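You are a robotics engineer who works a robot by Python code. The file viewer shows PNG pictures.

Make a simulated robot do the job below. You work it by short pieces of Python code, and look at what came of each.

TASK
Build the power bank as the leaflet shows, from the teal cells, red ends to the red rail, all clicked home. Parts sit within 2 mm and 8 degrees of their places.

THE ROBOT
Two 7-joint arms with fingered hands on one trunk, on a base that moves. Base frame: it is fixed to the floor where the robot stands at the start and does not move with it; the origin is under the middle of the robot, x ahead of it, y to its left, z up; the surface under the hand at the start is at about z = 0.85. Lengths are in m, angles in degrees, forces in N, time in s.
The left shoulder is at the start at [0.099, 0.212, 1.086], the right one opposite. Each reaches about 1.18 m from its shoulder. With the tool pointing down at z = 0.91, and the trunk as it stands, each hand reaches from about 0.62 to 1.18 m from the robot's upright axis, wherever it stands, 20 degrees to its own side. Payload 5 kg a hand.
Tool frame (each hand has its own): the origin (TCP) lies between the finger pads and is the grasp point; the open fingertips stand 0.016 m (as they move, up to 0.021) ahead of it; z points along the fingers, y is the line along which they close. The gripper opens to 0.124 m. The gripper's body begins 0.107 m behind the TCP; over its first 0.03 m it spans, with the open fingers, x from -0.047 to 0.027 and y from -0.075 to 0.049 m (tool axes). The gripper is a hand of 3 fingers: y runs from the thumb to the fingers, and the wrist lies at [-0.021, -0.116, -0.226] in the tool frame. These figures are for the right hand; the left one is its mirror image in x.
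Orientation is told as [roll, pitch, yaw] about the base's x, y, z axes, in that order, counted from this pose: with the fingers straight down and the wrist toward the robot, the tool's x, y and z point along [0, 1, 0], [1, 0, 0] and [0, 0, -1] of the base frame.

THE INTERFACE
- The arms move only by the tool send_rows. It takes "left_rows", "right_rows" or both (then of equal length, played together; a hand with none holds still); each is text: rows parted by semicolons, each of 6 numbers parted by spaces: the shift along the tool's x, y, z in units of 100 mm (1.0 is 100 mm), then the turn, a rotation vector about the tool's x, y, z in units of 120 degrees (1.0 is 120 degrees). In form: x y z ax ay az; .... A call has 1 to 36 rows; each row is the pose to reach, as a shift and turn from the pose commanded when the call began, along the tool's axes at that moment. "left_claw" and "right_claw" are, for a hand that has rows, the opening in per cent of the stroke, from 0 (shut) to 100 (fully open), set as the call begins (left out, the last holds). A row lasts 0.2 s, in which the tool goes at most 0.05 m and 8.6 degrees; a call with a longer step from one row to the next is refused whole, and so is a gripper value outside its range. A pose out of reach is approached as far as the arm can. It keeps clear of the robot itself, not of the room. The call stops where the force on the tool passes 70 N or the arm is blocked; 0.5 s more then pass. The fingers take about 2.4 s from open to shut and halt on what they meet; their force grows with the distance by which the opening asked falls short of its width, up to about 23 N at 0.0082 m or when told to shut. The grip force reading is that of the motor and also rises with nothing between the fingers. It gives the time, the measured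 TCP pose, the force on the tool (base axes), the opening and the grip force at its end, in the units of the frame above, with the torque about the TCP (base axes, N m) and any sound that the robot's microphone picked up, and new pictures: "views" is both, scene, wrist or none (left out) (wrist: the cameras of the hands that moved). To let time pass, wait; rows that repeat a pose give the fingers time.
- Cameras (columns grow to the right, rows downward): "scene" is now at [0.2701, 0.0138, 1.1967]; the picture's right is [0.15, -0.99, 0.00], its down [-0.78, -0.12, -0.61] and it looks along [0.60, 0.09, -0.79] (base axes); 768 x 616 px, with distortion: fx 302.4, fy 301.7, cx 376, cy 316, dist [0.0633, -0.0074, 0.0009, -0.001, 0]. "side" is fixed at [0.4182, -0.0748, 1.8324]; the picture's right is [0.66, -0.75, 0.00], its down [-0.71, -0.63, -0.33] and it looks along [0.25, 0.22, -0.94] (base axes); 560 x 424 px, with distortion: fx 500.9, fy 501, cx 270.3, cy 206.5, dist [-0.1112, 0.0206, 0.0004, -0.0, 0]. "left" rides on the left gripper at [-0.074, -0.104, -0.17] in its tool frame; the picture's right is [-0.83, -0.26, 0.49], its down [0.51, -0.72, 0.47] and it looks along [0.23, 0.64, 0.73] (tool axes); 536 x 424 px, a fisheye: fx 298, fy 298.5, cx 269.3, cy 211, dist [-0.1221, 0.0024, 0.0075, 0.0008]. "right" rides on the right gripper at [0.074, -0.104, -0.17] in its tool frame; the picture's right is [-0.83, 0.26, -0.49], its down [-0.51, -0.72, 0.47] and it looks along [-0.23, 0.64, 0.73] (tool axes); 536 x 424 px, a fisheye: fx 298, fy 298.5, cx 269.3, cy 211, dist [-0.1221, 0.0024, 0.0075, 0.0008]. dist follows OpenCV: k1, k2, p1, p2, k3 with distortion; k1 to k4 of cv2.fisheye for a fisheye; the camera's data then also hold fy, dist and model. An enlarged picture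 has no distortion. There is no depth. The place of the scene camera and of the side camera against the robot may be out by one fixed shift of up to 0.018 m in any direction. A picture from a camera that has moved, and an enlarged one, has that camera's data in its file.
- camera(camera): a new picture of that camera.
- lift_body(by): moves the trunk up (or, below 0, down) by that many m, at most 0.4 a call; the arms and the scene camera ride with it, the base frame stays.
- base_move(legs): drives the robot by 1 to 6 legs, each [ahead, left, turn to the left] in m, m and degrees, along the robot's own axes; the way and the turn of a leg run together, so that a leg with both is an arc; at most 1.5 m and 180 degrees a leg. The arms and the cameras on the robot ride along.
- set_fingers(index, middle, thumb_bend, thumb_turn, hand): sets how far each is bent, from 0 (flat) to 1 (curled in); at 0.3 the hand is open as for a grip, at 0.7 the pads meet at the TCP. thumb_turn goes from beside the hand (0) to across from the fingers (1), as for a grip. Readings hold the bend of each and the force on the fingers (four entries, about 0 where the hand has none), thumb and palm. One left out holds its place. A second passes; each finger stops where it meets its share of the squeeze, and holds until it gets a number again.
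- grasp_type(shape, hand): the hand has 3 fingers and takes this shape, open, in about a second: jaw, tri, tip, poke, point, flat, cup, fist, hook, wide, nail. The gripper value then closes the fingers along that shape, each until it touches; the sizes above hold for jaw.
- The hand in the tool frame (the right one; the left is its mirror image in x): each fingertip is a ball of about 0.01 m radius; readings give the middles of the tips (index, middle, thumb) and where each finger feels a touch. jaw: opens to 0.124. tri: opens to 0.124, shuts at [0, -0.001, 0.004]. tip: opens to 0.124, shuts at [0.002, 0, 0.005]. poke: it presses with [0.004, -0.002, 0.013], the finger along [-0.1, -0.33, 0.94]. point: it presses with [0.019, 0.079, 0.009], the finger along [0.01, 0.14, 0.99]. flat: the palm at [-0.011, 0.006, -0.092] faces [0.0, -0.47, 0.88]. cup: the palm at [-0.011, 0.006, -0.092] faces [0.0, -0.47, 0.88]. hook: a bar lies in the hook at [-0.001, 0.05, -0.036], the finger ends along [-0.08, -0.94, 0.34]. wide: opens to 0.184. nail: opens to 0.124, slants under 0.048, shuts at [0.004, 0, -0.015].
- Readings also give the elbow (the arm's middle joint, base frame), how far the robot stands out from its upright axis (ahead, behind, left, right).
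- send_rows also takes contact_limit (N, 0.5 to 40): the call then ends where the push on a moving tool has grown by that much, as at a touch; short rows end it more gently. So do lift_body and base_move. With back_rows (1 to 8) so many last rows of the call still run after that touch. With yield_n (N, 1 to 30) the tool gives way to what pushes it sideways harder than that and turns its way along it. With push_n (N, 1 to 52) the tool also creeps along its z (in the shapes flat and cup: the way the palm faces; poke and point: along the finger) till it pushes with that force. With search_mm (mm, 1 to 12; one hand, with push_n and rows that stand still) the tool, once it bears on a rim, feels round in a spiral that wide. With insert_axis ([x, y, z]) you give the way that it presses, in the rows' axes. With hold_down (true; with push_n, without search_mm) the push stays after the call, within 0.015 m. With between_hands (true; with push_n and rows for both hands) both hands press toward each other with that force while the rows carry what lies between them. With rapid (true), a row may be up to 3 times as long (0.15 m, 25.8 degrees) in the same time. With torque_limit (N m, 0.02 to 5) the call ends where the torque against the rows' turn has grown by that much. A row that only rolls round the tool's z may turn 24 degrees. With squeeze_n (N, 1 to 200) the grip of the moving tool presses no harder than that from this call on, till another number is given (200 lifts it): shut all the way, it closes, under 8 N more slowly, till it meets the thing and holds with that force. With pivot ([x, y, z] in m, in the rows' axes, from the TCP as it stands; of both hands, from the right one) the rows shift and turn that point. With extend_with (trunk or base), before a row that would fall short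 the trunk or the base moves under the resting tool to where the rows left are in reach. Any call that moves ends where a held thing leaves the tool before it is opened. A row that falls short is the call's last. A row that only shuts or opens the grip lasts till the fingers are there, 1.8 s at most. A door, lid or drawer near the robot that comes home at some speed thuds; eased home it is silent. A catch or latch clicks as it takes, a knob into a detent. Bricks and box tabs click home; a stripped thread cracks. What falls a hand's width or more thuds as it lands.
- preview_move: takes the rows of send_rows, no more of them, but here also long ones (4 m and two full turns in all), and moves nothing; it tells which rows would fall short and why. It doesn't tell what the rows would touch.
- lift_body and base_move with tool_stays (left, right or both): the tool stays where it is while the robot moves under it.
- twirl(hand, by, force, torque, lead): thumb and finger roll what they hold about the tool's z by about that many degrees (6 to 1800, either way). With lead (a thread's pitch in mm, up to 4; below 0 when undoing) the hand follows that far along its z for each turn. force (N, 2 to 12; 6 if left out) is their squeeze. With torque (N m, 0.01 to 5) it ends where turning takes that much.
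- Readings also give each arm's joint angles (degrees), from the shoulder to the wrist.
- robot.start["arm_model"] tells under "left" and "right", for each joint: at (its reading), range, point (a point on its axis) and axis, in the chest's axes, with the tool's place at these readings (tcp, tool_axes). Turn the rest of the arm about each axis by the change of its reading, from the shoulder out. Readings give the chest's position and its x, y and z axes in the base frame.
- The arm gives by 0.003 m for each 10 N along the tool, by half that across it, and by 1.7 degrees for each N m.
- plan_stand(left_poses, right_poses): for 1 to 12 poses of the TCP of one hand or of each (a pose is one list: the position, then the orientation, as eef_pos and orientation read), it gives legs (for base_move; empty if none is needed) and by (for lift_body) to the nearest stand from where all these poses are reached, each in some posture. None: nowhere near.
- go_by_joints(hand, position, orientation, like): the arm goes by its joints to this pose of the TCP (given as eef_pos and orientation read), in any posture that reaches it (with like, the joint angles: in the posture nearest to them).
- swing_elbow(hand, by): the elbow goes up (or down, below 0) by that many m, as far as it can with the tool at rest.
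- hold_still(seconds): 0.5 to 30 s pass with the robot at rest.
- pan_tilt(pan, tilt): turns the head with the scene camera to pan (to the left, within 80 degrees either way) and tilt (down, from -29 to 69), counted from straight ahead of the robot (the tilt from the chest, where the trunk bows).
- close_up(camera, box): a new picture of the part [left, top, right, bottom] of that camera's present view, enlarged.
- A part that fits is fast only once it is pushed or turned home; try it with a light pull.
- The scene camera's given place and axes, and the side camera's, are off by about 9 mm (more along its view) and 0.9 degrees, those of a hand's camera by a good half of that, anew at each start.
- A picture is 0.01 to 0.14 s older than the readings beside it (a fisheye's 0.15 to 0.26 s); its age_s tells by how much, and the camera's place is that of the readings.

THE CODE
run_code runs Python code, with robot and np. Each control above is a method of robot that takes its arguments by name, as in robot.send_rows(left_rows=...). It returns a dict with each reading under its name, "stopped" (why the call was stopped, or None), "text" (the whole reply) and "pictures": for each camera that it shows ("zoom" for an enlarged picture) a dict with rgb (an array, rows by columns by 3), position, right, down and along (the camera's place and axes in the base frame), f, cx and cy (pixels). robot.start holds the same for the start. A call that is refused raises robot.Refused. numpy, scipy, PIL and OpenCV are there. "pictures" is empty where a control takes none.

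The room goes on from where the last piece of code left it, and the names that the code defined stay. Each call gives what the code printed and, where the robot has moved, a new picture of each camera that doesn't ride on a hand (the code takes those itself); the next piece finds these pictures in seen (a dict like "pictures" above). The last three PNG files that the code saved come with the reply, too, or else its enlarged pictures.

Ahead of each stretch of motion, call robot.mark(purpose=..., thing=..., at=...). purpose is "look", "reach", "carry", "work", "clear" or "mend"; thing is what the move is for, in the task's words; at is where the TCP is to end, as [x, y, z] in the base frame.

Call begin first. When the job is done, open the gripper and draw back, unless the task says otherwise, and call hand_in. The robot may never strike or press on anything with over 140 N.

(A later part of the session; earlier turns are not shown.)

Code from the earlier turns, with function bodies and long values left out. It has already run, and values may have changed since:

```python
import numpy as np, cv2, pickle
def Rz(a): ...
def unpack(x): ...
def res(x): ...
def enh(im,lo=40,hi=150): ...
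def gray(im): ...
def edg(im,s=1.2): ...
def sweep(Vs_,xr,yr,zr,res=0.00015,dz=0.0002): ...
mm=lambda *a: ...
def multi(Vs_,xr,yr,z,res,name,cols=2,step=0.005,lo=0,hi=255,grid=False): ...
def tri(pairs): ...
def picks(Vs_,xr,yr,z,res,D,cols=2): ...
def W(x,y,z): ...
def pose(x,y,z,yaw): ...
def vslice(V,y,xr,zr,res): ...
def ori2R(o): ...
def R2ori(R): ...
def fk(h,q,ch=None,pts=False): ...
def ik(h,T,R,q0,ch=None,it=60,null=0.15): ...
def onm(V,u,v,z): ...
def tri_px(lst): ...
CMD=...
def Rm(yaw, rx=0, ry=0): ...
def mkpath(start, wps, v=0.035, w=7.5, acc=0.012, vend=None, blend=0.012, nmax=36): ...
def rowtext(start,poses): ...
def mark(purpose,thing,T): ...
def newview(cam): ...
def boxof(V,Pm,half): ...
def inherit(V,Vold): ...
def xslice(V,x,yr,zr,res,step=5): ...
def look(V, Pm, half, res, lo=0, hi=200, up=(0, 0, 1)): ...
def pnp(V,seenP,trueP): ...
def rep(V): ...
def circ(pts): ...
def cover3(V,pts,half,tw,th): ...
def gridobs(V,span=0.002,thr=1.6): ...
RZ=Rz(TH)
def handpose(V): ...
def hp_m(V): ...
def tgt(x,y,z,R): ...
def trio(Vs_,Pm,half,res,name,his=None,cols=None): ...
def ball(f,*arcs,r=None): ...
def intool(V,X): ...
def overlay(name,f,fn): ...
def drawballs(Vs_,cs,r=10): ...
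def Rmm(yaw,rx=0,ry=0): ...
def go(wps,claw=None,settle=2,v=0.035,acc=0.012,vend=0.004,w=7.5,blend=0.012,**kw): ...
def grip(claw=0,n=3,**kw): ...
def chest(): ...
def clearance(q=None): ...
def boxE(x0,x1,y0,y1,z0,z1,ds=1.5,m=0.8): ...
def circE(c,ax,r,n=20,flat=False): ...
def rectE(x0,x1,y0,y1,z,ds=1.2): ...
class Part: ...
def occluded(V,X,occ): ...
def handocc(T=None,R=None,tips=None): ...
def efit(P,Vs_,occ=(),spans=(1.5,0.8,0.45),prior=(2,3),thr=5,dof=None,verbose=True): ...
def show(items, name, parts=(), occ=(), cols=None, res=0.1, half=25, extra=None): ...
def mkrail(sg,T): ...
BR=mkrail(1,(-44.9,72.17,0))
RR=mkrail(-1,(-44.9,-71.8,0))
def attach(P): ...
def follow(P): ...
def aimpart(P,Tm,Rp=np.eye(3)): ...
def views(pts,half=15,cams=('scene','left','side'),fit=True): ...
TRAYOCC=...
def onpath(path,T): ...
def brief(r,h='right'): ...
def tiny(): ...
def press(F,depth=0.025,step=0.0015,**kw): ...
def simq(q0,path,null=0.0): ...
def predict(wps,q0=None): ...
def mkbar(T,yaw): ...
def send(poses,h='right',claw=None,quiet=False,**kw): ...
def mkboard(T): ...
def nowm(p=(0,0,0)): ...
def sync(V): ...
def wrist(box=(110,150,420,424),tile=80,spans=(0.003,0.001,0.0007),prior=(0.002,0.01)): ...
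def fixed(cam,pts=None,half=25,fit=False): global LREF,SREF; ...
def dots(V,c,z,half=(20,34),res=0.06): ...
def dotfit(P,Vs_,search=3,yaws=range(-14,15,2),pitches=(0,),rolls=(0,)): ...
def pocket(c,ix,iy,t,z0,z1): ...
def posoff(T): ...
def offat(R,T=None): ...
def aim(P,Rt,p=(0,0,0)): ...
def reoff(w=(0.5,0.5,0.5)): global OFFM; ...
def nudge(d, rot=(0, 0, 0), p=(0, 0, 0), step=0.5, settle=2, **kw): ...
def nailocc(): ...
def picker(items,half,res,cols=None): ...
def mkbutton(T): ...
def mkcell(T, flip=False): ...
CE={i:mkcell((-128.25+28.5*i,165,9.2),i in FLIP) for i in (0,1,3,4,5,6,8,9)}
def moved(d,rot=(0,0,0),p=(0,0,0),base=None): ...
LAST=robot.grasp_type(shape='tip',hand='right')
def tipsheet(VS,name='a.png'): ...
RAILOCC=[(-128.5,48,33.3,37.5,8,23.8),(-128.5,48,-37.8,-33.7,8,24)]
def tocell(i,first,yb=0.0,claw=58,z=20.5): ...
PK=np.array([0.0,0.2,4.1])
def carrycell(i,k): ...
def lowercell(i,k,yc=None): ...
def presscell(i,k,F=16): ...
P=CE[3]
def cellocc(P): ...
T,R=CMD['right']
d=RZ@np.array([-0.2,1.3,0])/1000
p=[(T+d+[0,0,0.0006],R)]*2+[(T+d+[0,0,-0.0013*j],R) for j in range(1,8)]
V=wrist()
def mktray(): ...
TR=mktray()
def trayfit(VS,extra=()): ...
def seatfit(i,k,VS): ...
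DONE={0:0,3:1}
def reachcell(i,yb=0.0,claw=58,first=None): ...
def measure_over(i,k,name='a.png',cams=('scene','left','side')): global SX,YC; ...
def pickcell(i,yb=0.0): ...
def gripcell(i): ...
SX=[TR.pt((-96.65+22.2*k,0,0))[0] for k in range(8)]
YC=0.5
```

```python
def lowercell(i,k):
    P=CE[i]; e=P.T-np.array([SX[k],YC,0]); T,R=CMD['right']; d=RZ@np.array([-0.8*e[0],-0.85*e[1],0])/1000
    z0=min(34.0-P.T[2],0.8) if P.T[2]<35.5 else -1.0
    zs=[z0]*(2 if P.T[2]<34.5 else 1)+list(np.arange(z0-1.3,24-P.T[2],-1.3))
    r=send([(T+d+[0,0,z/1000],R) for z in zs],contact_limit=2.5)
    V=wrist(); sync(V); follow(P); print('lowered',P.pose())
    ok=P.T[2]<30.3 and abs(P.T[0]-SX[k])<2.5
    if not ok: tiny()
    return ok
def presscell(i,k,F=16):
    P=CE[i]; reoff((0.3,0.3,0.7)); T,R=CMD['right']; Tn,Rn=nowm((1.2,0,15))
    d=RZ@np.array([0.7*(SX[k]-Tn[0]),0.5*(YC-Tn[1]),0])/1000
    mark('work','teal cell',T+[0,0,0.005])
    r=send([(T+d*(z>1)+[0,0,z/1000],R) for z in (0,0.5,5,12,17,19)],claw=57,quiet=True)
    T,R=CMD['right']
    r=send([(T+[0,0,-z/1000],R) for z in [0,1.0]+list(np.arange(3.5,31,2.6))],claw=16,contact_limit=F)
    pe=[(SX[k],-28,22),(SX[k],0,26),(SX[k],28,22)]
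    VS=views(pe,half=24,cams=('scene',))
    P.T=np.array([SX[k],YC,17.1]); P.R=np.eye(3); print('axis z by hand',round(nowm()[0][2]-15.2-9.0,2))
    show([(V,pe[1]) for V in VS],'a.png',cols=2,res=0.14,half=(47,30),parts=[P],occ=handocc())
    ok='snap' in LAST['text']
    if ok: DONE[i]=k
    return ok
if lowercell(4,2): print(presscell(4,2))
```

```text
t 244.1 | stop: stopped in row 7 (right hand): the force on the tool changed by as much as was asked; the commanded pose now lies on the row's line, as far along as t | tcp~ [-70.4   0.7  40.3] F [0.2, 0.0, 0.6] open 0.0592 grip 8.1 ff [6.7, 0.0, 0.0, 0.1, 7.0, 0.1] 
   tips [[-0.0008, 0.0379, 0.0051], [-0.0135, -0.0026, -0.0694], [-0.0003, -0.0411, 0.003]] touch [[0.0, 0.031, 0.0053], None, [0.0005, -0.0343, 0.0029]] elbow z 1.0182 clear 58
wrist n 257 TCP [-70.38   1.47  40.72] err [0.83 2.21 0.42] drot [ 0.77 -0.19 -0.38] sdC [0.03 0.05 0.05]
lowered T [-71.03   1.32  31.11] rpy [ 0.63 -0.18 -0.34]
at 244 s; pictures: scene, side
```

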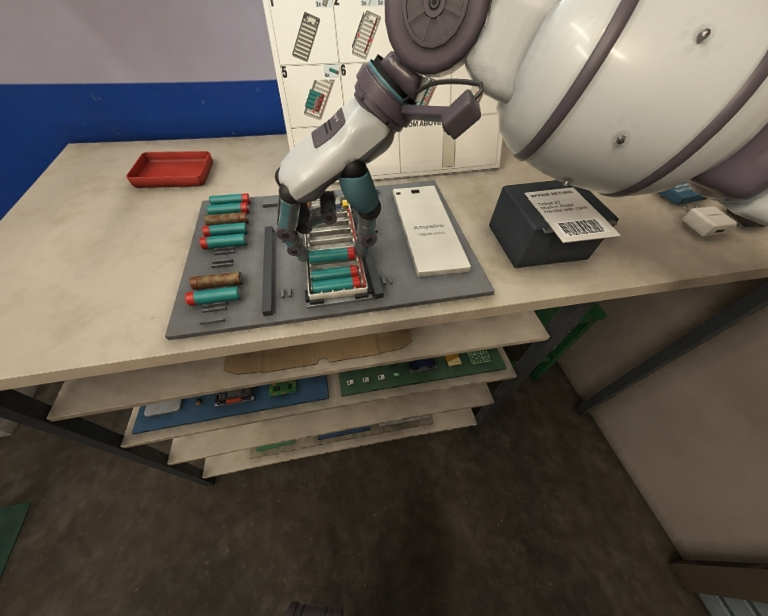

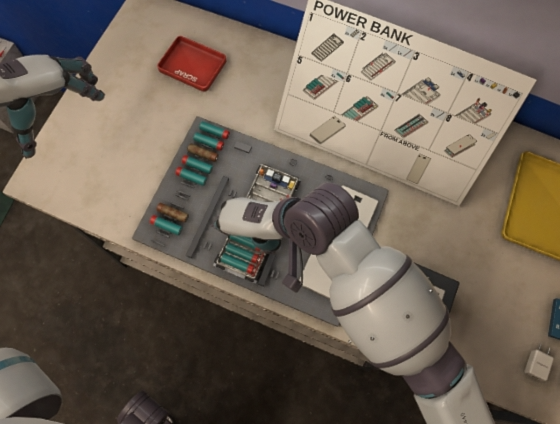

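```python
P=CE[4]
T,R=CMD['right']; d=RZ@np.array([-0.4,-1.1,0])/1000
p=[(T+d+[0,0,0.0008],R)]*2+[(T+d+[0,0,-0.0013*j],R) for j in range(1,7)]
r=send(p,contact_limit=2.5)
V=wrist(); sync(V); follow(P); print('lowered',P.pose())
if P.T[2]<29.5: print(presscell(4,2))
else: tiny()
```

```text
t 246.3 | stop: stopped in row 8 (right hand): the force on the tool changed by as much as was asked; the commanded pose now lies on the row's line, as far along as t | tcp~ [-71.1   0.1  36.4] F [0.3, -0.5, 1.4] open 0.0587 grip 8.3 ff [7.2, 0.1, 0.1, 0.1, 7.9, 0.0] 
   tips [[-0.0008, 0.0379, 0.0051], [-0.0135, -0.0026, -0.0694], [-0.0003, -0.0411, 0.003]] touch [[0.0005, 0.0321, 0.0043], None, [-0.0001, -0.0342, 0.0052]] elbow z 1.014 clear 54
wrist n 255 TCP [-70.64   0.4   36.34] err [ 0.97  2.23 -0.06] drot [ 0.6  -0.2  -0.38] sdC [0.03 0.05 0.04]
lowered T [-71.28   0.22  26.73] rpy [ 0.47 -0.2  -0.34]
t 252.8 | stop: stopped in row 11 (right hand): the held thing left the tool; the commanded pose is now the measured one | tcp~ [-71.5  -0.4  43. ] F [-0.3, 0.4, 4.1] open 0.0182 grip 0.1 ff [0.0, 0.0, 0.0, 0.1, 4.1, 0.0] 
   tips [[0.0019, 0.0196, 0.004], [-0.0118, -0.004, -0.0565], [0.0005, -0.0195, 0.0042]] touch [None, None, [0.0007, -0.0237, 0.0157]] elbow z 1.017 clear 59
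   >> ['heard: snap']
wrist n 263 TCP [-70.38  -0.69  42.91] err [ 0.96  0.75 -0.09] drot [ 0.04 -0.29 -0.46] sdC [0.03 0.05 0.05]
axis z by hand 18.71
True
at 253 s; pictures: scene, side, a.png
```

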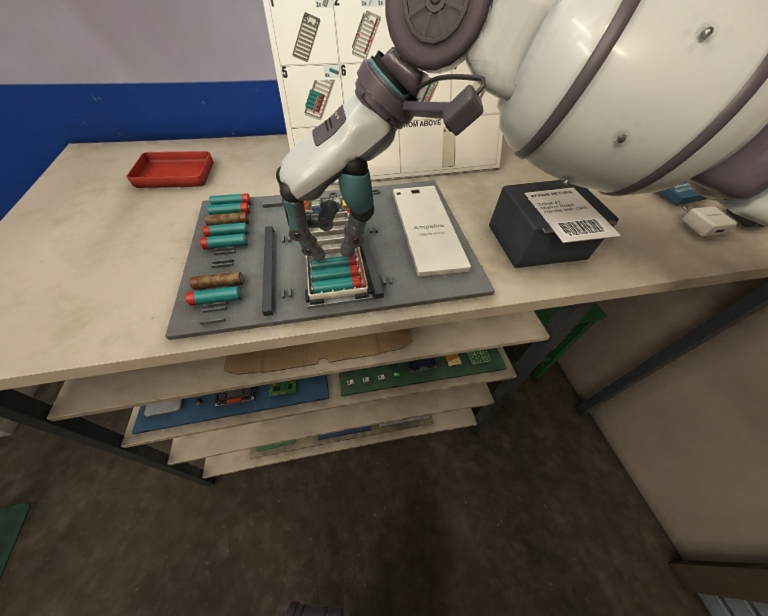

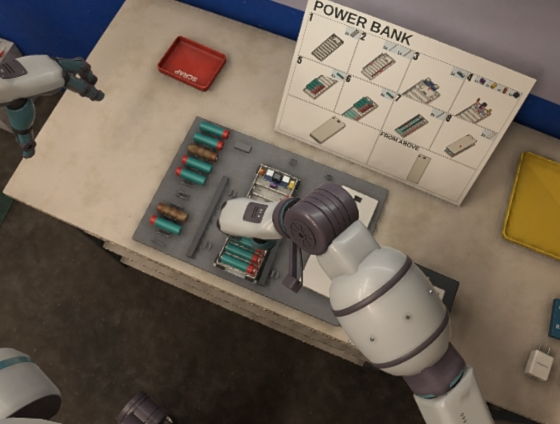

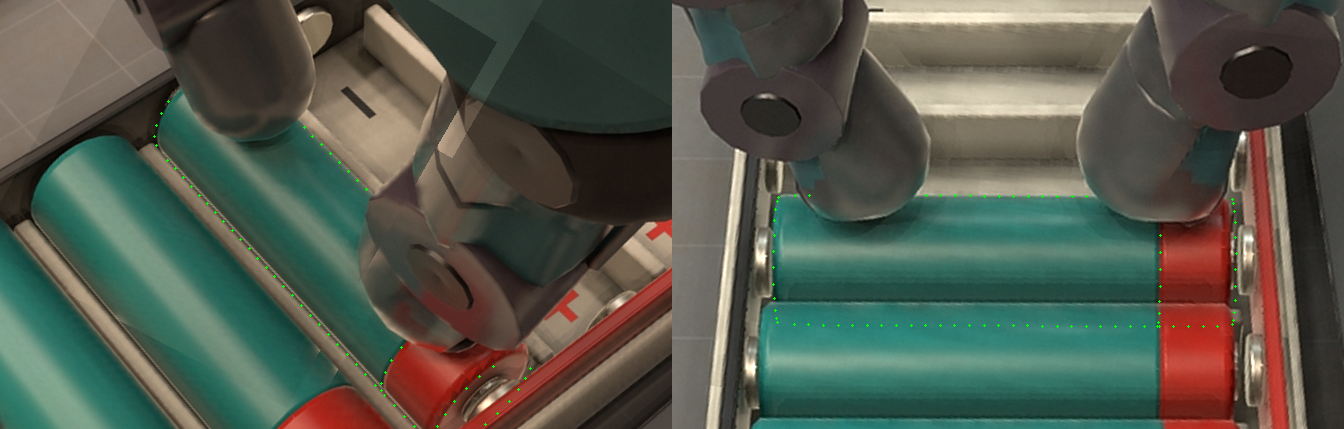

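```python
def carrycell(i,k):
    P=CE[i]; T,R=CMD['right']; c=P.T.copy()
    def at(p): return aimpart(P,p)
    s=np.array([SX[k],YC,0]); u=(s-c)[:2]; u/=np.linalg.norm(u)
    wps=[(T+[0,0,0.024],R),at((c[0]+u[0]*25,c[1]+u[1]*25,47)),at((s[0]-u[0]*8,s[1]-u[1]*8,51)),at((s[0],s[1],44)),at((s[0],s[1],37))]
    predict(wps)
    mark('carry','teal cell',at((s[0],s[1],27.5))[0])
    return go(wps,v=0.03,acc=0.008,blend=0.008)
reoff((0.5,0.5,0))
VS=reachcell(8)
import shutil; shutil.copy('a.png','c.png')
SX=[TR.pt((-96.65+22.2*k,0,0))[0] for k in range(8)]
if pickcell(8):
    carrycell(8,3); VS=measure_over(8,3)
```

```text
pred q [119.  -2. -75.  70. 101. -73. -40.] elbow z 1.044 min clear 58 min margin 21 err 0.0000
t 256.1 | stop:  | tcp~ [103.1 161.1  35. ] F [0.01, 0.0, -0.05] open 0.0707 grip 0.1 ff [0.1, 0.1, 0.1, 0.0, 0.1, 0.1] 
   tips [[0.0004, 0.0449, 0.005], [-0.0118, -0.004, -0.0565], [-0.0001, -0.0462, 0.0034]] touch None elbow z 1.0538 clear 66
wrist n 124 TCP [101.69 164.38  34.35] err [ 1.71 -0.69  0.25] drot [ 0.41 -0.14 -0.35] sdC [0.12 0.17 0.08]
hover [101.7  164.63  30.25] [ 99.986  165.2812   9.2303]
T [ 99.93 165.12   9.23] rpy [0.   0.   0.03] n {'right': 93, 'scene': 75} med 0.04 sd [0.02 0.03 2.   3.   3.   0.05]
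T [-19.47   0.34   0.  ] rpy [0.   0.   0.03] n {'scene': 825, 'left': 836, 'side': 772} med 0.12 sd [0.01 0.01 2.   3.   3.   0.01]
cell 0 slot 0 rel tray [-0.34  0.61  0.57] rpy [-0.23 -0.   -0.19] 227
cell 3 slot 1 rel tray [-0.43  0.71  0.67] rpy [ 0.3  -0.    0.36] 227
cell 4 slot 2 rel tray [-0.53  0.21  0.52] rpy [ 0.57 -0.    0.29] 229
t 257.7 | stop:  | tcp~ [101.3 163.8  18.4] F [0.44, -0.24, -0.2] open 0.0707 grip 0.0 ff [0.1, 0.1, 0.0, 0.0, 0.0, 0.0] 
   tips [[0.0004, 0.0449, 0.005], [-0.0118, -0.004, -0.0565], [-0.0001, -0.0462, 0.0034]] touch None elbow z 1.0439 clear 58
wrist n 124 TCP [100.66 164.17  18.87] err [ 1.92 -1.23  0.55] drot [ 0.49 -0.15 -0.34] sdC [0.11 0.16 0.08]
grip error [ 0.74 -0.69  0.57]
t 259.4 | stop:  | tcp~ [101.4 163.8  18.3] F [0.06, -0.13, 0.18] open 0.0597 grip 8.0 ff [7.7, 0.0, 0.0, 0.1, 7.6, 0.0] 
   tips [[-0.0005, 0.0398, 0.0055], [-0.0121, -0.004, -0.0681], [-0.0007, -0.0401, 0.0046]] touch [[-0.0007, 0.0324, 0.0047], None, [-0.0002, -0.0322, 0.0041]] elbow z 1.0439 clear 58
wrist n 123 TCP [100.6  164.21  18.85] err [ 1.85 -1.19  0.53] drot [ 0.48 -0.16 -0.34] sdC [0.11 0.18 0.08]
T [100.03 166.25   9.34] rpy [0.28 0.   0.02] n {'right': 75, 'scene': 57} med 0.04 sd [0.03 0.04 0.04 0.11 3.   0.08]
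in hand [0.63 1.91 9.54]
pred q [119.  26. -75. 105. 105. -70. -31.] elbow z 1.045 min clear 70 min margin 22 err 0.0000
t 262.8 | stop:  | tcp~ [-49.1  -2.1  45. ] F [-0.01, -0.07, -0.26] open 0.0602 grip 8.0 ff [7.9, 0.1, 0.1, 0.0, 7.8, 0.0] 
   tips [[-0.0005, 0.0398, 0.0055], [-0.0114, -0.0033, -0.0707], [0.0002, -0.0398, 0.0024]] touch [[-0.0002, 0.033, 0.0047], None, [-0.0004, -0.0313, 0.0031]] elbow z 1.0376 clear 70
wrist n 270 TCP [-47.95  -1.95  44.98] err [ 1.   -0.17 -1.54] drot [ 0.26 -0.04 -0.45] sdC [0.04 0.06 0.05]
by hand T [-48.5    0.1   35.47] rpy [ 0.27 -0.04 -0.45]
T [-48.1   -0.25  35.84] rpy [-0.43 -0.04 -0.1 ] n {'right': 69, 'scene': 78} med 0.08 sd [0.04 0.04 0.05 0.14 3.   0.11]
[0.22 1.57 9.16]
T [-40.19  35.69   7.84] rpy [-0.59 -0.01 -0.01] n {'right': 88, 'scene': 84, 'left': 90, 'side': 76} med 0.08 sd [0.02 0.01 0.03 0.18 3.   0.01]
T [-40.64 -35.87   7.9 ] rpy [-2.74  0.   -0.01] n {'right': 59, 'scene': 83, 'left': 79, 'side': 54} med 0.10 sd [0.03 0.01 0.04 0.27 3.   0.01]
rails 33.86 -33.11 YC 0.37
at 263 s; pictures: scene, side, c.png, b.png, a.png
```

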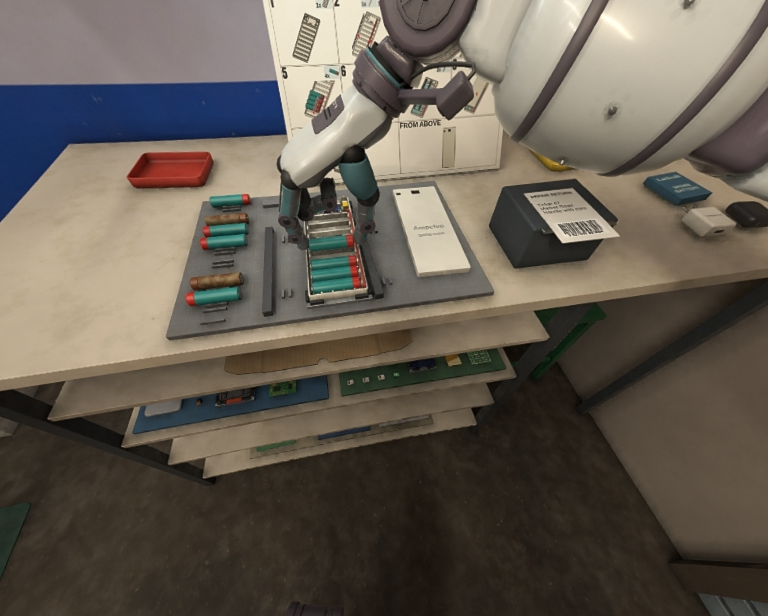

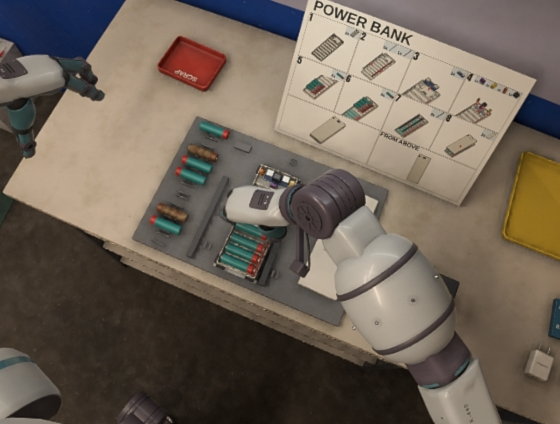

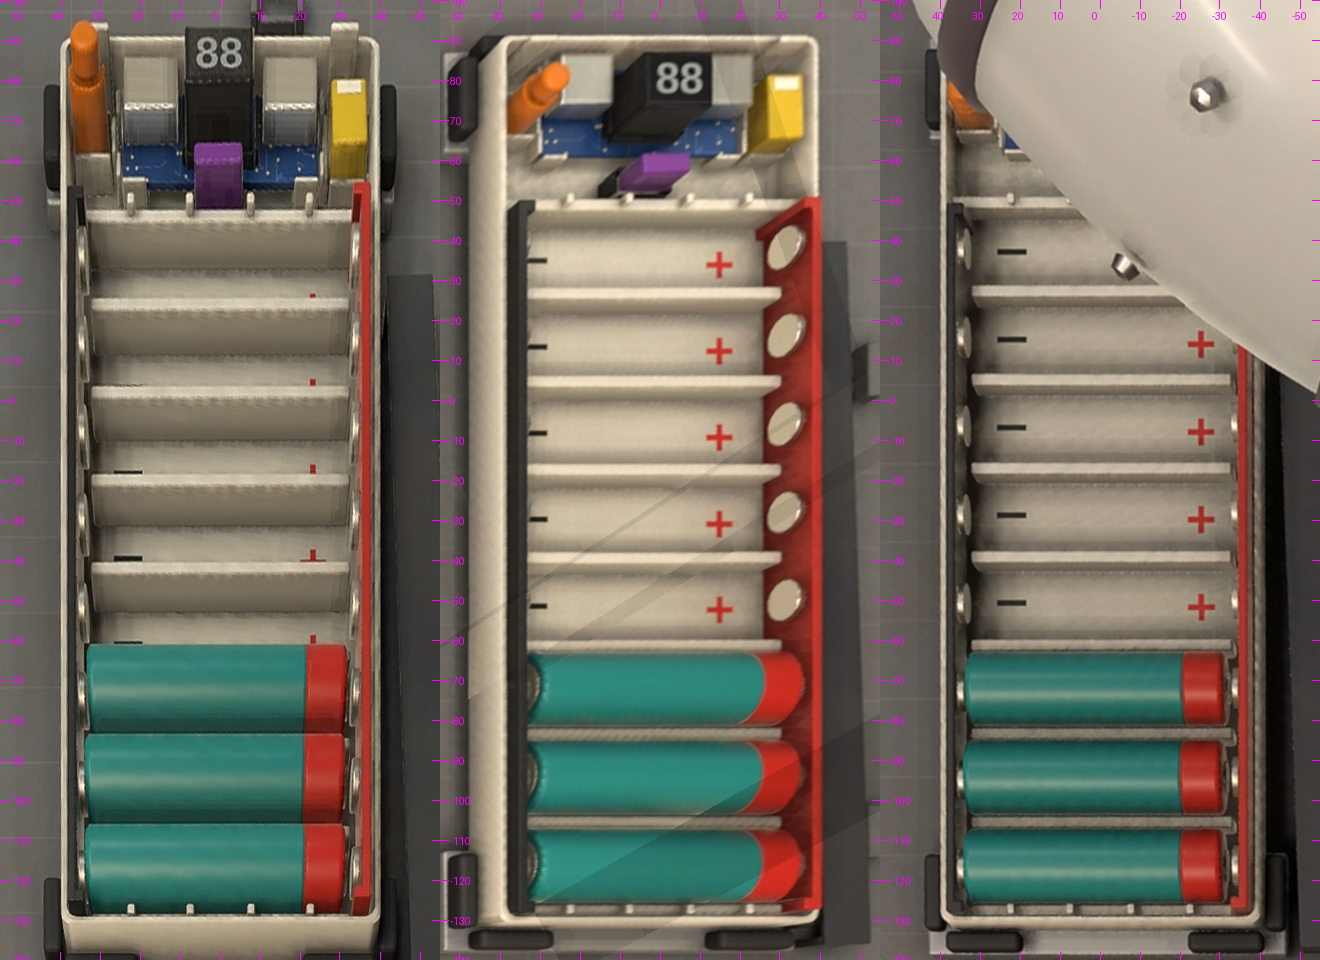

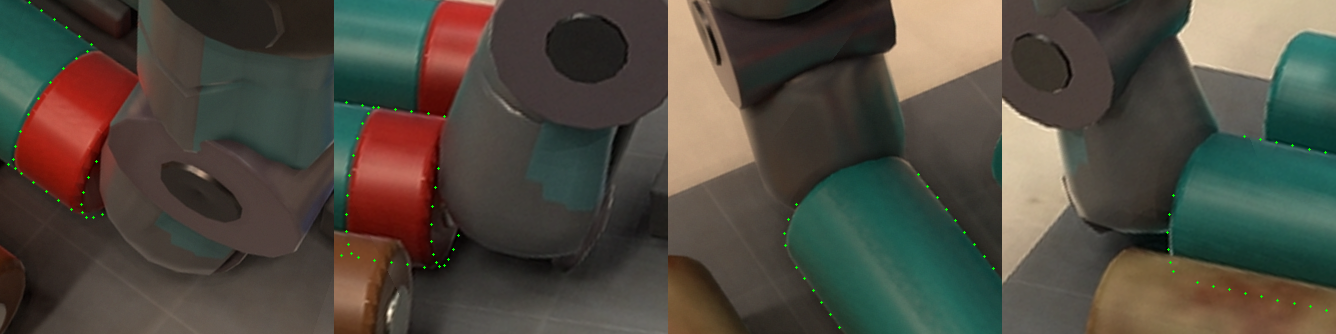

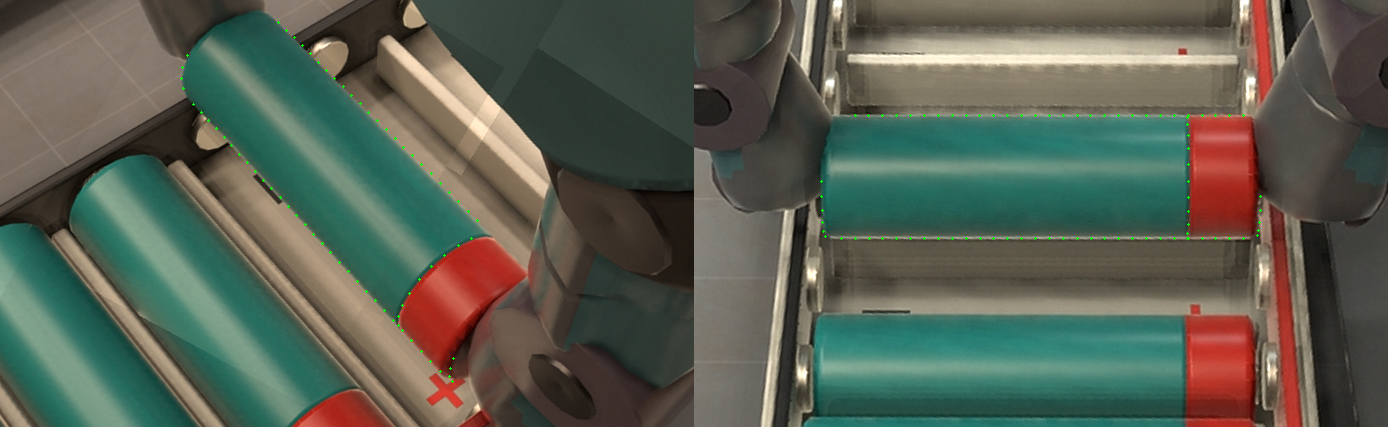

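```python
def lowercell(i,k):
    P=CE[i]
    for it in range(3):
        e=P.T-np.array([SX[k],YC,34.0])
        if abs(e[1])<0.5 and abs(e[0])<1.3 and e[2]<1.5: break
        nudge((-0.75*e[0],-0.85*e[1],-max(e[2],-0.6)*0.8),step=1.2,quiet=True)
        V=wrist(); sync(V); follow(P); print('aligned',P.pose())
    e=P.T-np.array([SX[k],YC,0]); T,R=CMD['right']; d=RZ@np.array([-0.5*e[0],-0.6*e[1],0])/1000
    zs=list(np.arange(-0.8,24-P.T[2],-1.4))
    r=send([(T+d+[0,0,z/1000],R) for z in zs],contact_limit=2.5)
    V=wrist(); sync(V); follow(P); print('lowered',P.pose())
    ok=P.T[2]<30.0 and abs(P.T[0]-SX[k])<2.5
    if not ok: tiny()
    return ok
if lowercell(8,3): print(presscell(8,3))
```

```text
wrist n 268 TCP [-49.01  -1.7   44.04] err [ 1.   -0.45 -1.01] drot [ 0.24 -0.05 -0.43] sdC [0.03 0.05 0.05]
aligned T [-49.16  -0.01  34.9 ] rpy [-0.45 -0.05 -0.09]
t 265.9 | stop: stopped in row 8 (right hand): the force on the tool changed by as much as was asked; the commanded pose now lies on the row's line, as far along as t | tcp~ [-49.4   0.2  36.1] F [0.1, -0.9, 0.8] open 0.0601 grip 8.4 ff [8.2, 0.0, 0.0, 0.0, 8.5, 0.1] 
   tips [[-0.0005, 0.0398, 0.0055], [-0.0114, -0.0033, -0.0707], [0.0002, -0.0398, 0.0024]] touch [[-0.0002, 0.0346, 0.005], None, [-0.0001, -0.0315, 0.0033]] elbow z 1.0352 clear 65
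wrist n 265 TCP [-49.48  -0.83  36.18] err [0.71 0.19 0.08] drot [ 0.22 -0.05 -0.43] sdC [0.03 0.05 0.05]
lowered T [-49.64   0.86  27.03] rpy [-0.48 -0.05 -0.09]
t 272.1 | stop: stopped in row 11 (right hand): the force on the tool changed by as much as was asked; the commanded pose now lies on the row's line, as far along as  | tcp~ [-50.6  -0.9  42.1] F [-0.6, 0.1, 2.8] open 0.0206 grip 0.1 ff [0.1, 0.0, 0.0, 0.1, 3.1, 0.1] 
   tips [[0.0019, 0.0208, 0.0055], [-0.0117, -0.005, -0.0572], [0.0003, -0.0211, 0.0034]] touch [None, None, [0.0019, -0.0249, 0.0155]] elbow z 1.0363 clear 68
   >> ['heard: snap']
wrist n 273 TCP [-48.91  -1.06  42.58] err [ 0.29 -0.6   0.48] drot [ 0.1   0.   -0.45] sdC [0.04 0.04 0.04]
axis z by hand 18.38
True
at 272 s; pictures: scene, side, a.png
```

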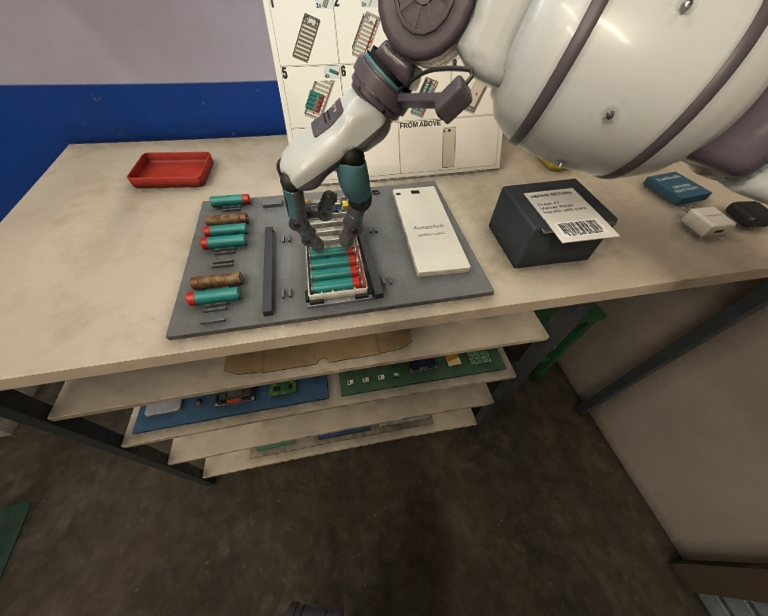

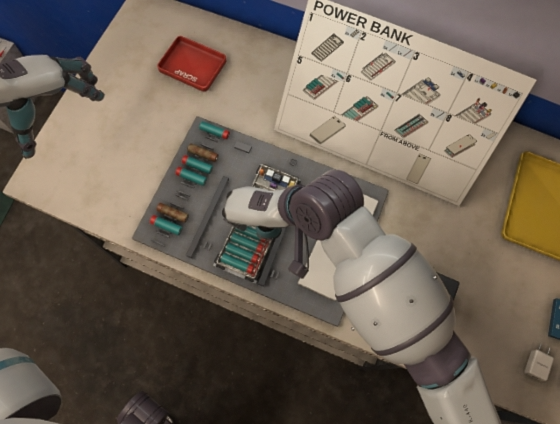

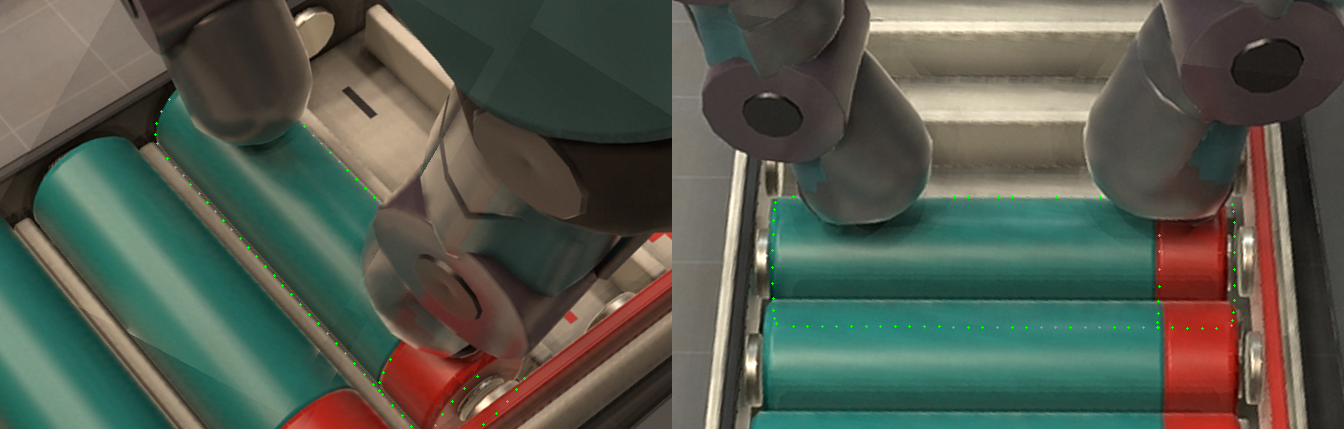

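```python
reoff((0.3,0.3,0))
VS=reachcell(9,yb=1.2,claw=57)
shutil.copy('a.png','c.png')
SX=[TR.pt((-96.65+22.2*k,0,0))[0] for k in range(8)]
if pickcell(9,yb=1.2):
    carrycell(9,4); VS=measure_over(9,4)
```

```text
pred q [121.  -5. -77.  62. 105. -72. -45.] elbow z 1.061 min clear 75 min margin 18 err 0.0000
t 275.3 | stop:  | tcp~ [130.  163.7  33.2] F [-0.21, 0.18, -0.08] open 0.07 grip 0.1 ff [0.0, 0.0, 0.1, 0.0, 0.1, 0.1] 
   tips [[0.0007, 0.0455, 0.0051], [-0.0117, -0.005, -0.0572], [-0.0003, -0.0462, 0.0034]] touch None elbow z 1.085 clear 93
wrist n 132 TCP [128.7  163.59  34.13] err [ 0.14 -2.68  0.03] drot [ 0.26 -0.21 -0.67] sdC [0.14 0.16 0.09]
hover [128.72 163.83  30.03] [128.5563 165.2831   9.0234]
T [128.5  165.21   9.02] rpy [0.   0.   0.04] n {'right': 94, 'scene': 98} med 0.04 sd [0.01 0.03 2.   3.   3.   0.04]
T [-19.47   0.35   0.  ] rpy [ 0.  0. -0.] n {'scene': 720, 'left': 805, 'side': 828} med 0.13 sd [0.01 0.01 2.   3.   3.   0.01]
cell 0 slot 0 rel tray [-0.32  0.6   0.56] rpy [-0.17 -0.   -0.16] 225
cell 3 slot 1 rel tray [-0.42  0.71  0.67] rpy [ 0.32 -0.    0.37] 227
cell 4 slot 2 rel tray [-0.47  0.17  0.71] rpy [0.08 0.   0.09] 223
cell 8 slot 3 rel tray [-0.47  0.72  0.36] rpy [ 0.21 -0.    0.32] 224
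t 276.9 | stop:  | tcp~ [130.4 166.4  17.8] F [0.11, 0.38, 0.11] open 0.07 grip 0.1 ff [0.0, 0.1, 0.1, 0.0, 0.1, 0.0] 
   tips [[0.0007, 0.0455, 0.0051], [-0.0117, -0.005, -0.0572], [0.0002, -0.0464, 0.0033]] touch None elbow z 1.0699 clear 84
wrist n 123 TCP [129.28 166.85  18.08] err [ 0.88 -1.22 -0.4 ] drot [ 0.33 -0.19 -0.68] sdC [0.12 0.15 0.08]
grip error [ 0.8   1.88 -0.22]
t 278.5 | stop:  | tcp~ [130.3 166.5  17.7] F [-0.31, -0.12, -0.02] open 0.0603 grip 8.1 ff [7.6, 0.0, 0.0, 0.0, 7.5, 0.0] 
   tips [[0.0003, 0.0406, 0.0046], [-0.0117, -0.0049, -0.0676], [-0.0002, -0.0414, 0.0041]] touch [[0.0001, 0.0322, 0.0051], None, [-0.0001, -0.0309, 0.0035]] elbow z 1.0699 clear 84
wrist n 125 TCP [129.18 166.98  17.97] err [ 0.77 -1.09 -0.51] drot [ 0.34 -0.2  -0.68] sdC [0.13 0.14 0.08]
T [128.85 166.55   9.18] rpy [ 0.52 -0.    0.37] n {'right': 59, 'scene': 70} med 0.05 sd [0.03 0.1  0.03 0.11 3.   0.1 ]
in hand [ 0.35 -0.53  8.78]
pred q [125.  25. -83. 101. 110. -65. -34.] elbow z 1.087 min clear 96 min margin 19 err 0.0000
t 281.8 | stop:  | tcp~ [-27.6  -1.6  46. ] F [-0.31, 0.36, -0.86] open 0.0601 grip 7.7 ff [7.6, 0.0, 0.0, 0.0, 7.7, 0.0] 
   tips [[0.0003, 0.0406, 0.0046], [-0.0117, -0.0033, -0.0714], [0.0001, -0.0396, 0.0019]] touch [[0.0002, 0.033, 0.0052], None, [-0.0002, -0.0319, 0.0047]] elbow z 1.0853 clear 94
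wrist n 267 TCP [-27.81  -0.81  44.46] err [-0.82 -1.7  -1.32] drot [ 0.45 -0.21 -0.45] sdC [0.04 0.05 0.05]
by hand T [-28.11  -1.25  35.68] rpy [ 0.45 -0.21 -0.45]
T [-28.47  -0.12  36.61] rpy [ 0.03 -0.21 -0.65] n {'right': 71, 'scene': 75} med 0.10 sd [0.04 0.05 0.05 0.13 3.   0.09]
[0.74 0.59 7.86]
T [-40.24  35.73   7.87] rpy [-0.34 -0.01 -0.04] n {'right': 79, 'scene': 96, 'left': 87, 'side': 64} med 0.08 sd [0.02 0.01 0.03 0.14 3.   0.01]
T [-40.47 -35.79   7.96] rpy [-2.82  0.   -0.02] n {'right': 53, 'scene': 78, 'left': 66, 'side': 51} med 0.08 sd [0.03 0.02 0.04 0.33 3.   0.02]
rails 33.82 -33.02 YC 0.4
at 282 s; pictures: scene, side, c.png, b.png, a.png
```

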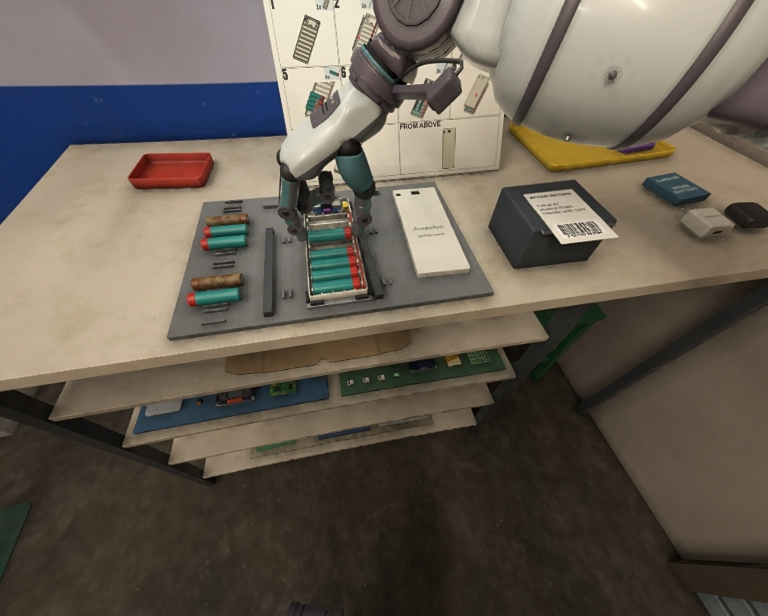

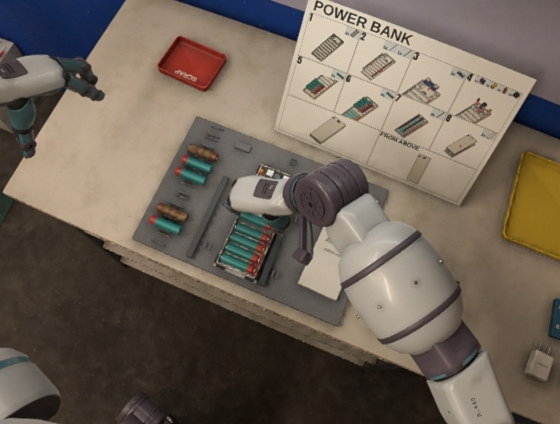

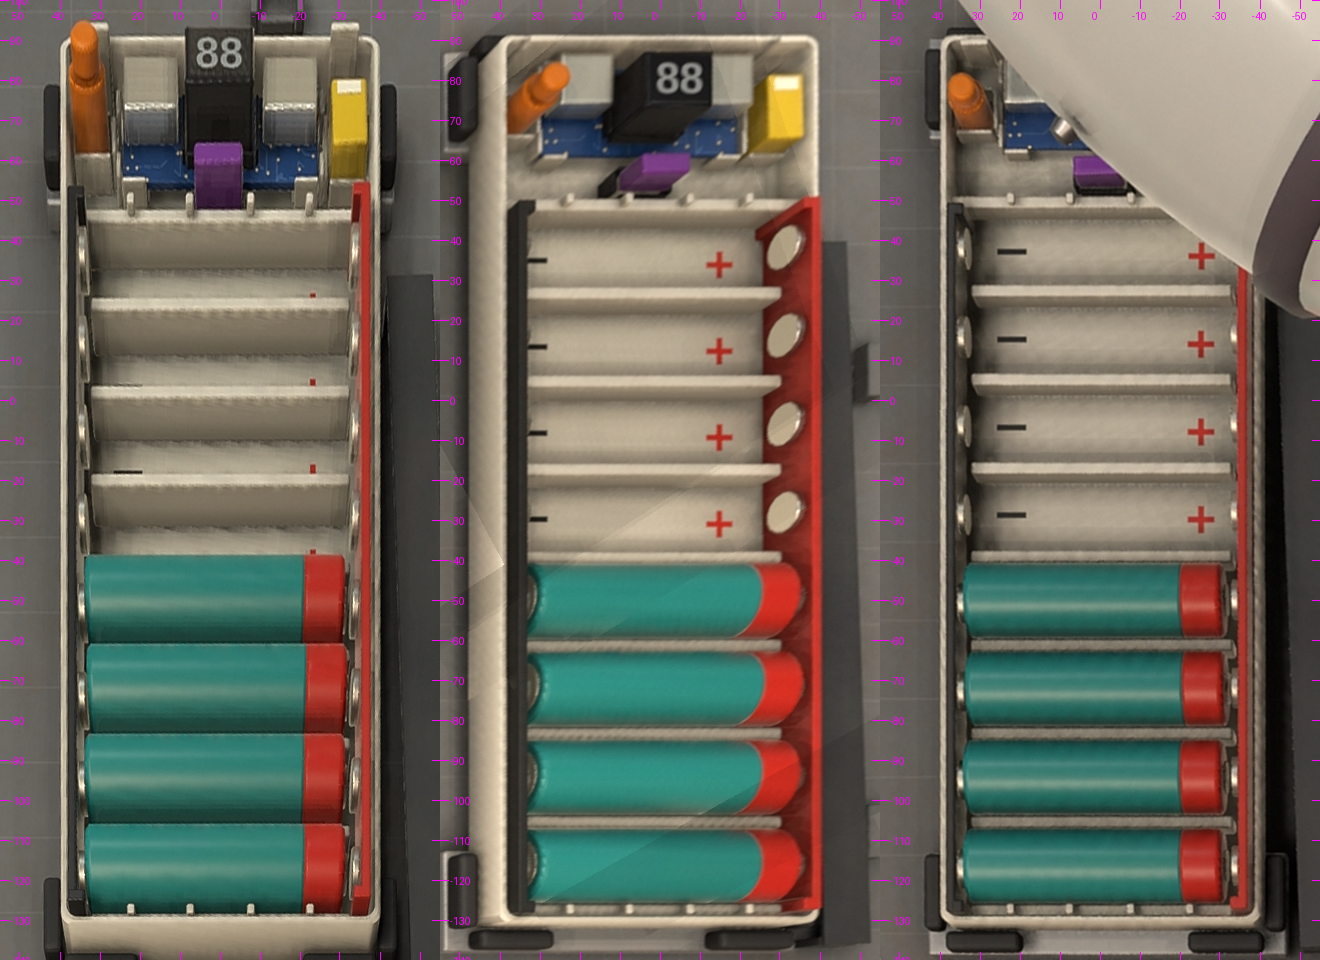

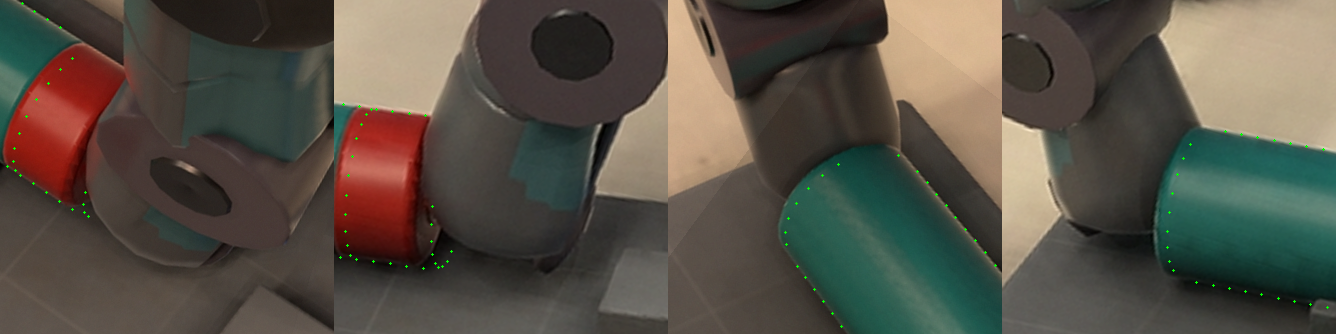

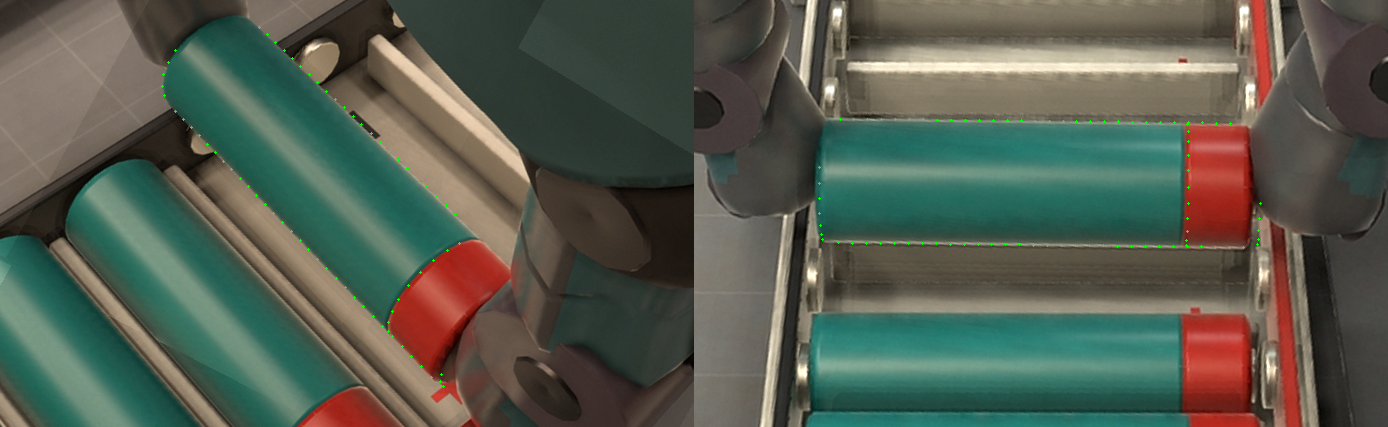

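```python
def score(P):
    p,t,C,D,w=[np.array([o[i] for o in P.OB]) for i in range(5)]
    n=np.cross(t@P.R.T,D); n/=np.linalg.norm(n,axis=1)[:,None]; r=((P.T+p@P.R.T-C)*n).sum(1)
    return float((w**2*np.exp(-(r/0.2)**2)).sum())
def cellfit(P,VS,occ,dys=(-2.4,-1.2,0,1.2,2.4)):
    efit(P,VS,occ,spans=(1.5,0.8),dof=(1,1,1,1,0,1),verbose=False); T0_,R0=P.T.copy(),P.R.copy(); out=[]
    for dy in dys:
        P.T=T0_+R0@np.array([0,dy,0]); P.R=R0.copy(); efit(P,VS,occ,spans=(0.8,0.5,0.35),dof=(1,1,1,1,0,1),verbose=False); out.append((score(P),P.T.copy(),P.R.copy()))
    b=max(out,key=lambda o:o[0]); P.T,P.R=b[1],b[2]; print('cellfit',P.pose(),[(round(o[0]),round(o[1][1],1)) for o in out])
P=CE[9]; cellfit(P,VS[:2],handocc()+list(TRAYOCC)); attach(P); print(P.hT)
show([(V,(SX[4],0,30)) for V in VS[:2]],'a.png',cols=2,res=0.15,half=(52,32),parts=[P],occ=handocc())
```

```text
cellfit T [-28.42   0.61  36.52] rpy [ 1.05 -0.2   0.03] [(85, np.float64(-1.3)), (96, np.float64(-0.1)), (99, np.float64(0.6)), (98, np.float64(0.7)), (85, np.float64(2.1))]
[0.7162 1.3204 7.9555]
at 282 s; pictures: a.png
```

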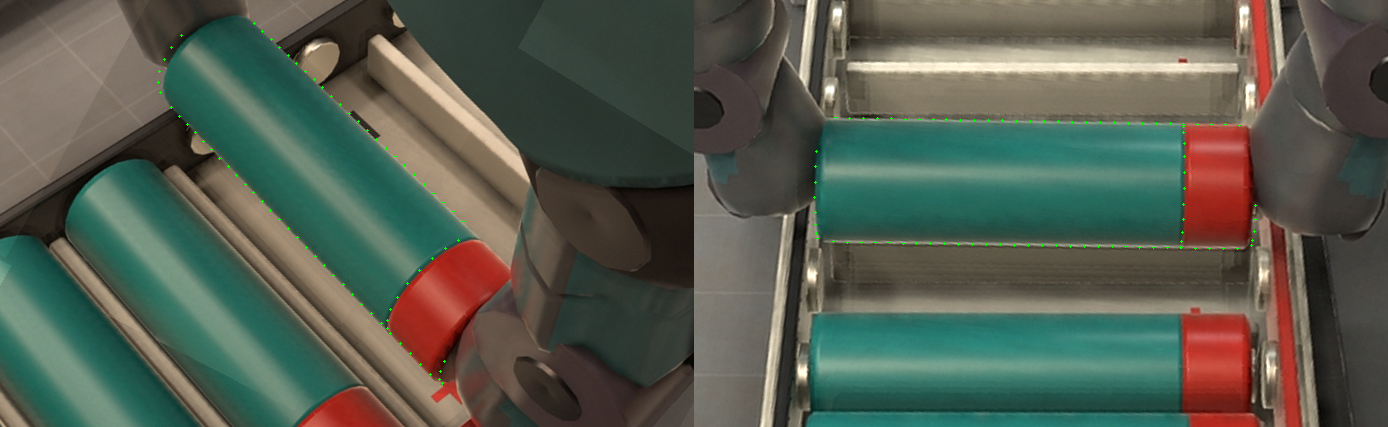

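```python
def measure_over(i,k,name='a.png',cams=('scene','left','side')):
    global YC,SX
    P=CE[i]; pe=[(x,y,20) for x in (-110,-70,-30,10,40) for y in (-35,35)]+[(SX[k],y,33) for y in (-30,0,30)]
    F=[fixed(c,pe,{'scene':18,'left':15,'side':13}[c],fit=(c!='side')) for c in cams]
    V=wrist(); sync(V); VS=[V]+F; follow(P); print('by hand',P.pose())
    cellfit(P,VS[:2],handocc()+list(TRAYOCC)); attach(P); print(P.hT.round(2))
    occ=handocc()+list(TRAYOCC)+cellocc(P)+[s for j in DONE for s in cellocc(CE[j])]
    efit(BR,VS,occ,spans=(0.8,0.5,0.35),dof=(1,1,1,1,0,1)); efit(RR,VS,occ,spans=(0.8,0.5,0.35),dof=(1,1,1,1,0,1))
    a=BR.pt((SX[k]-BR.T[0],-2,15.9))[1]; b=RR.pt((SX[k]-RR.T[0],2,15.9))[1]; YC=(a+b)/2; print('rails',round(a,2),round(b,2),'YC',round(YC,2))
    show([(V,(SX[k],0,30)) for V in VS[:2]],name,cols=2,res=0.15,half=(52,32),parts=[P],occ=handocc()); return VS
VS=measure_over(9,4,'b.png')
if lowercell(9,4): print(presscell(9,4))
```

```text
wrist n 267 TCP [-27.81  -0.82  44.47] err [-0.82 -1.7  -1.31] drot [ 0.45 -0.2  -0.45] sdC [0.04 0.05 0.05]
by hand T [-28.42   0.61  36.52] rpy [ 1.05 -0.2   0.03]
cellfit T [-28.53   0.7   36.7 ] rpy [ 0.71 -0.2  -0.17] [(85, np.float64(-1.3)), (96, np.float64(-0.1)), (100, np.float64(0.6)), (101, np.float64(0.7)), (85, np.float64(2.2))]
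[0.83 1.41 7.78]
T [-40.24  35.75   7.85] rpy [-0.34 -0.01 -0.04] n {'right': 80, 'scene': 95, 'left': 89, 'side': 60} med 0.08 sd [0.02 0.01 0.03 0.14 3.   0.01]
T [-40.49 -35.74   7.93] rpy [-2.65  0.   -0.02] n {'right': 52, 'scene': 77, 'left': 68, 'side': 53} med 0.09 sd [0.03 0.02 0.04 0.32 3.   0.02]
rails 33.83 -33.01 YC 0.41
wrist n 261 TCP [-26.19   0.38  42.01] err [-0.12 -0.27 -1.61] drot [ 0.43 -0.18 -0.43] sdC [0.04 0.05 0.04]
aligned T [-26.92   1.9   34.24] rpy [ 0.7  -0.18 -0.14]
wrist n 260 TCP [-26.21  -0.93  42.06] err [ 0.17 -0.32 -1.37] drot [ 0.44 -0.22 -0.46] sdC [0.04 0.05 0.05]
aligned T [-26.93   0.58  34.28] rpy [ 0.71 -0.22 -0.17]
t 285.1 | stop: stopped in row 4 (right hand): the force on the tool changed by as much as was asked; the commanded pose now lies on the row's line, as far along as t | tcp~ [-26.7  -0.6  41.5] F [0.2, 0.7, 0.6] open 0.0602 grip 7.7 ff [8.0, 0.1, 0.0, 0.1, 8.1, 0.1] 
   tips [[0.0003, 0.0406, 0.0046], [-0.0117, -0.0033, -0.0714], [0.0001, -0.0396, 0.0019]] touch [[-0.0005, 0.0335, 0.0049], None, [-0.0007, -0.0313, 0.0026]] elbow z 1.0813 clear 91
wrist n 259 TCP [-26.27  -1.5   41.35] err [ 0.3  -0.78 -0.15] drot [ 0.35 -0.22 -0.45] sdC [0.04 0.05 0.04]
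lowered T [-26.99   0.    33.58] rpy [ 0.62 -0.21 -0.17]
at 285 s; pictures: scene, side, b.png
```

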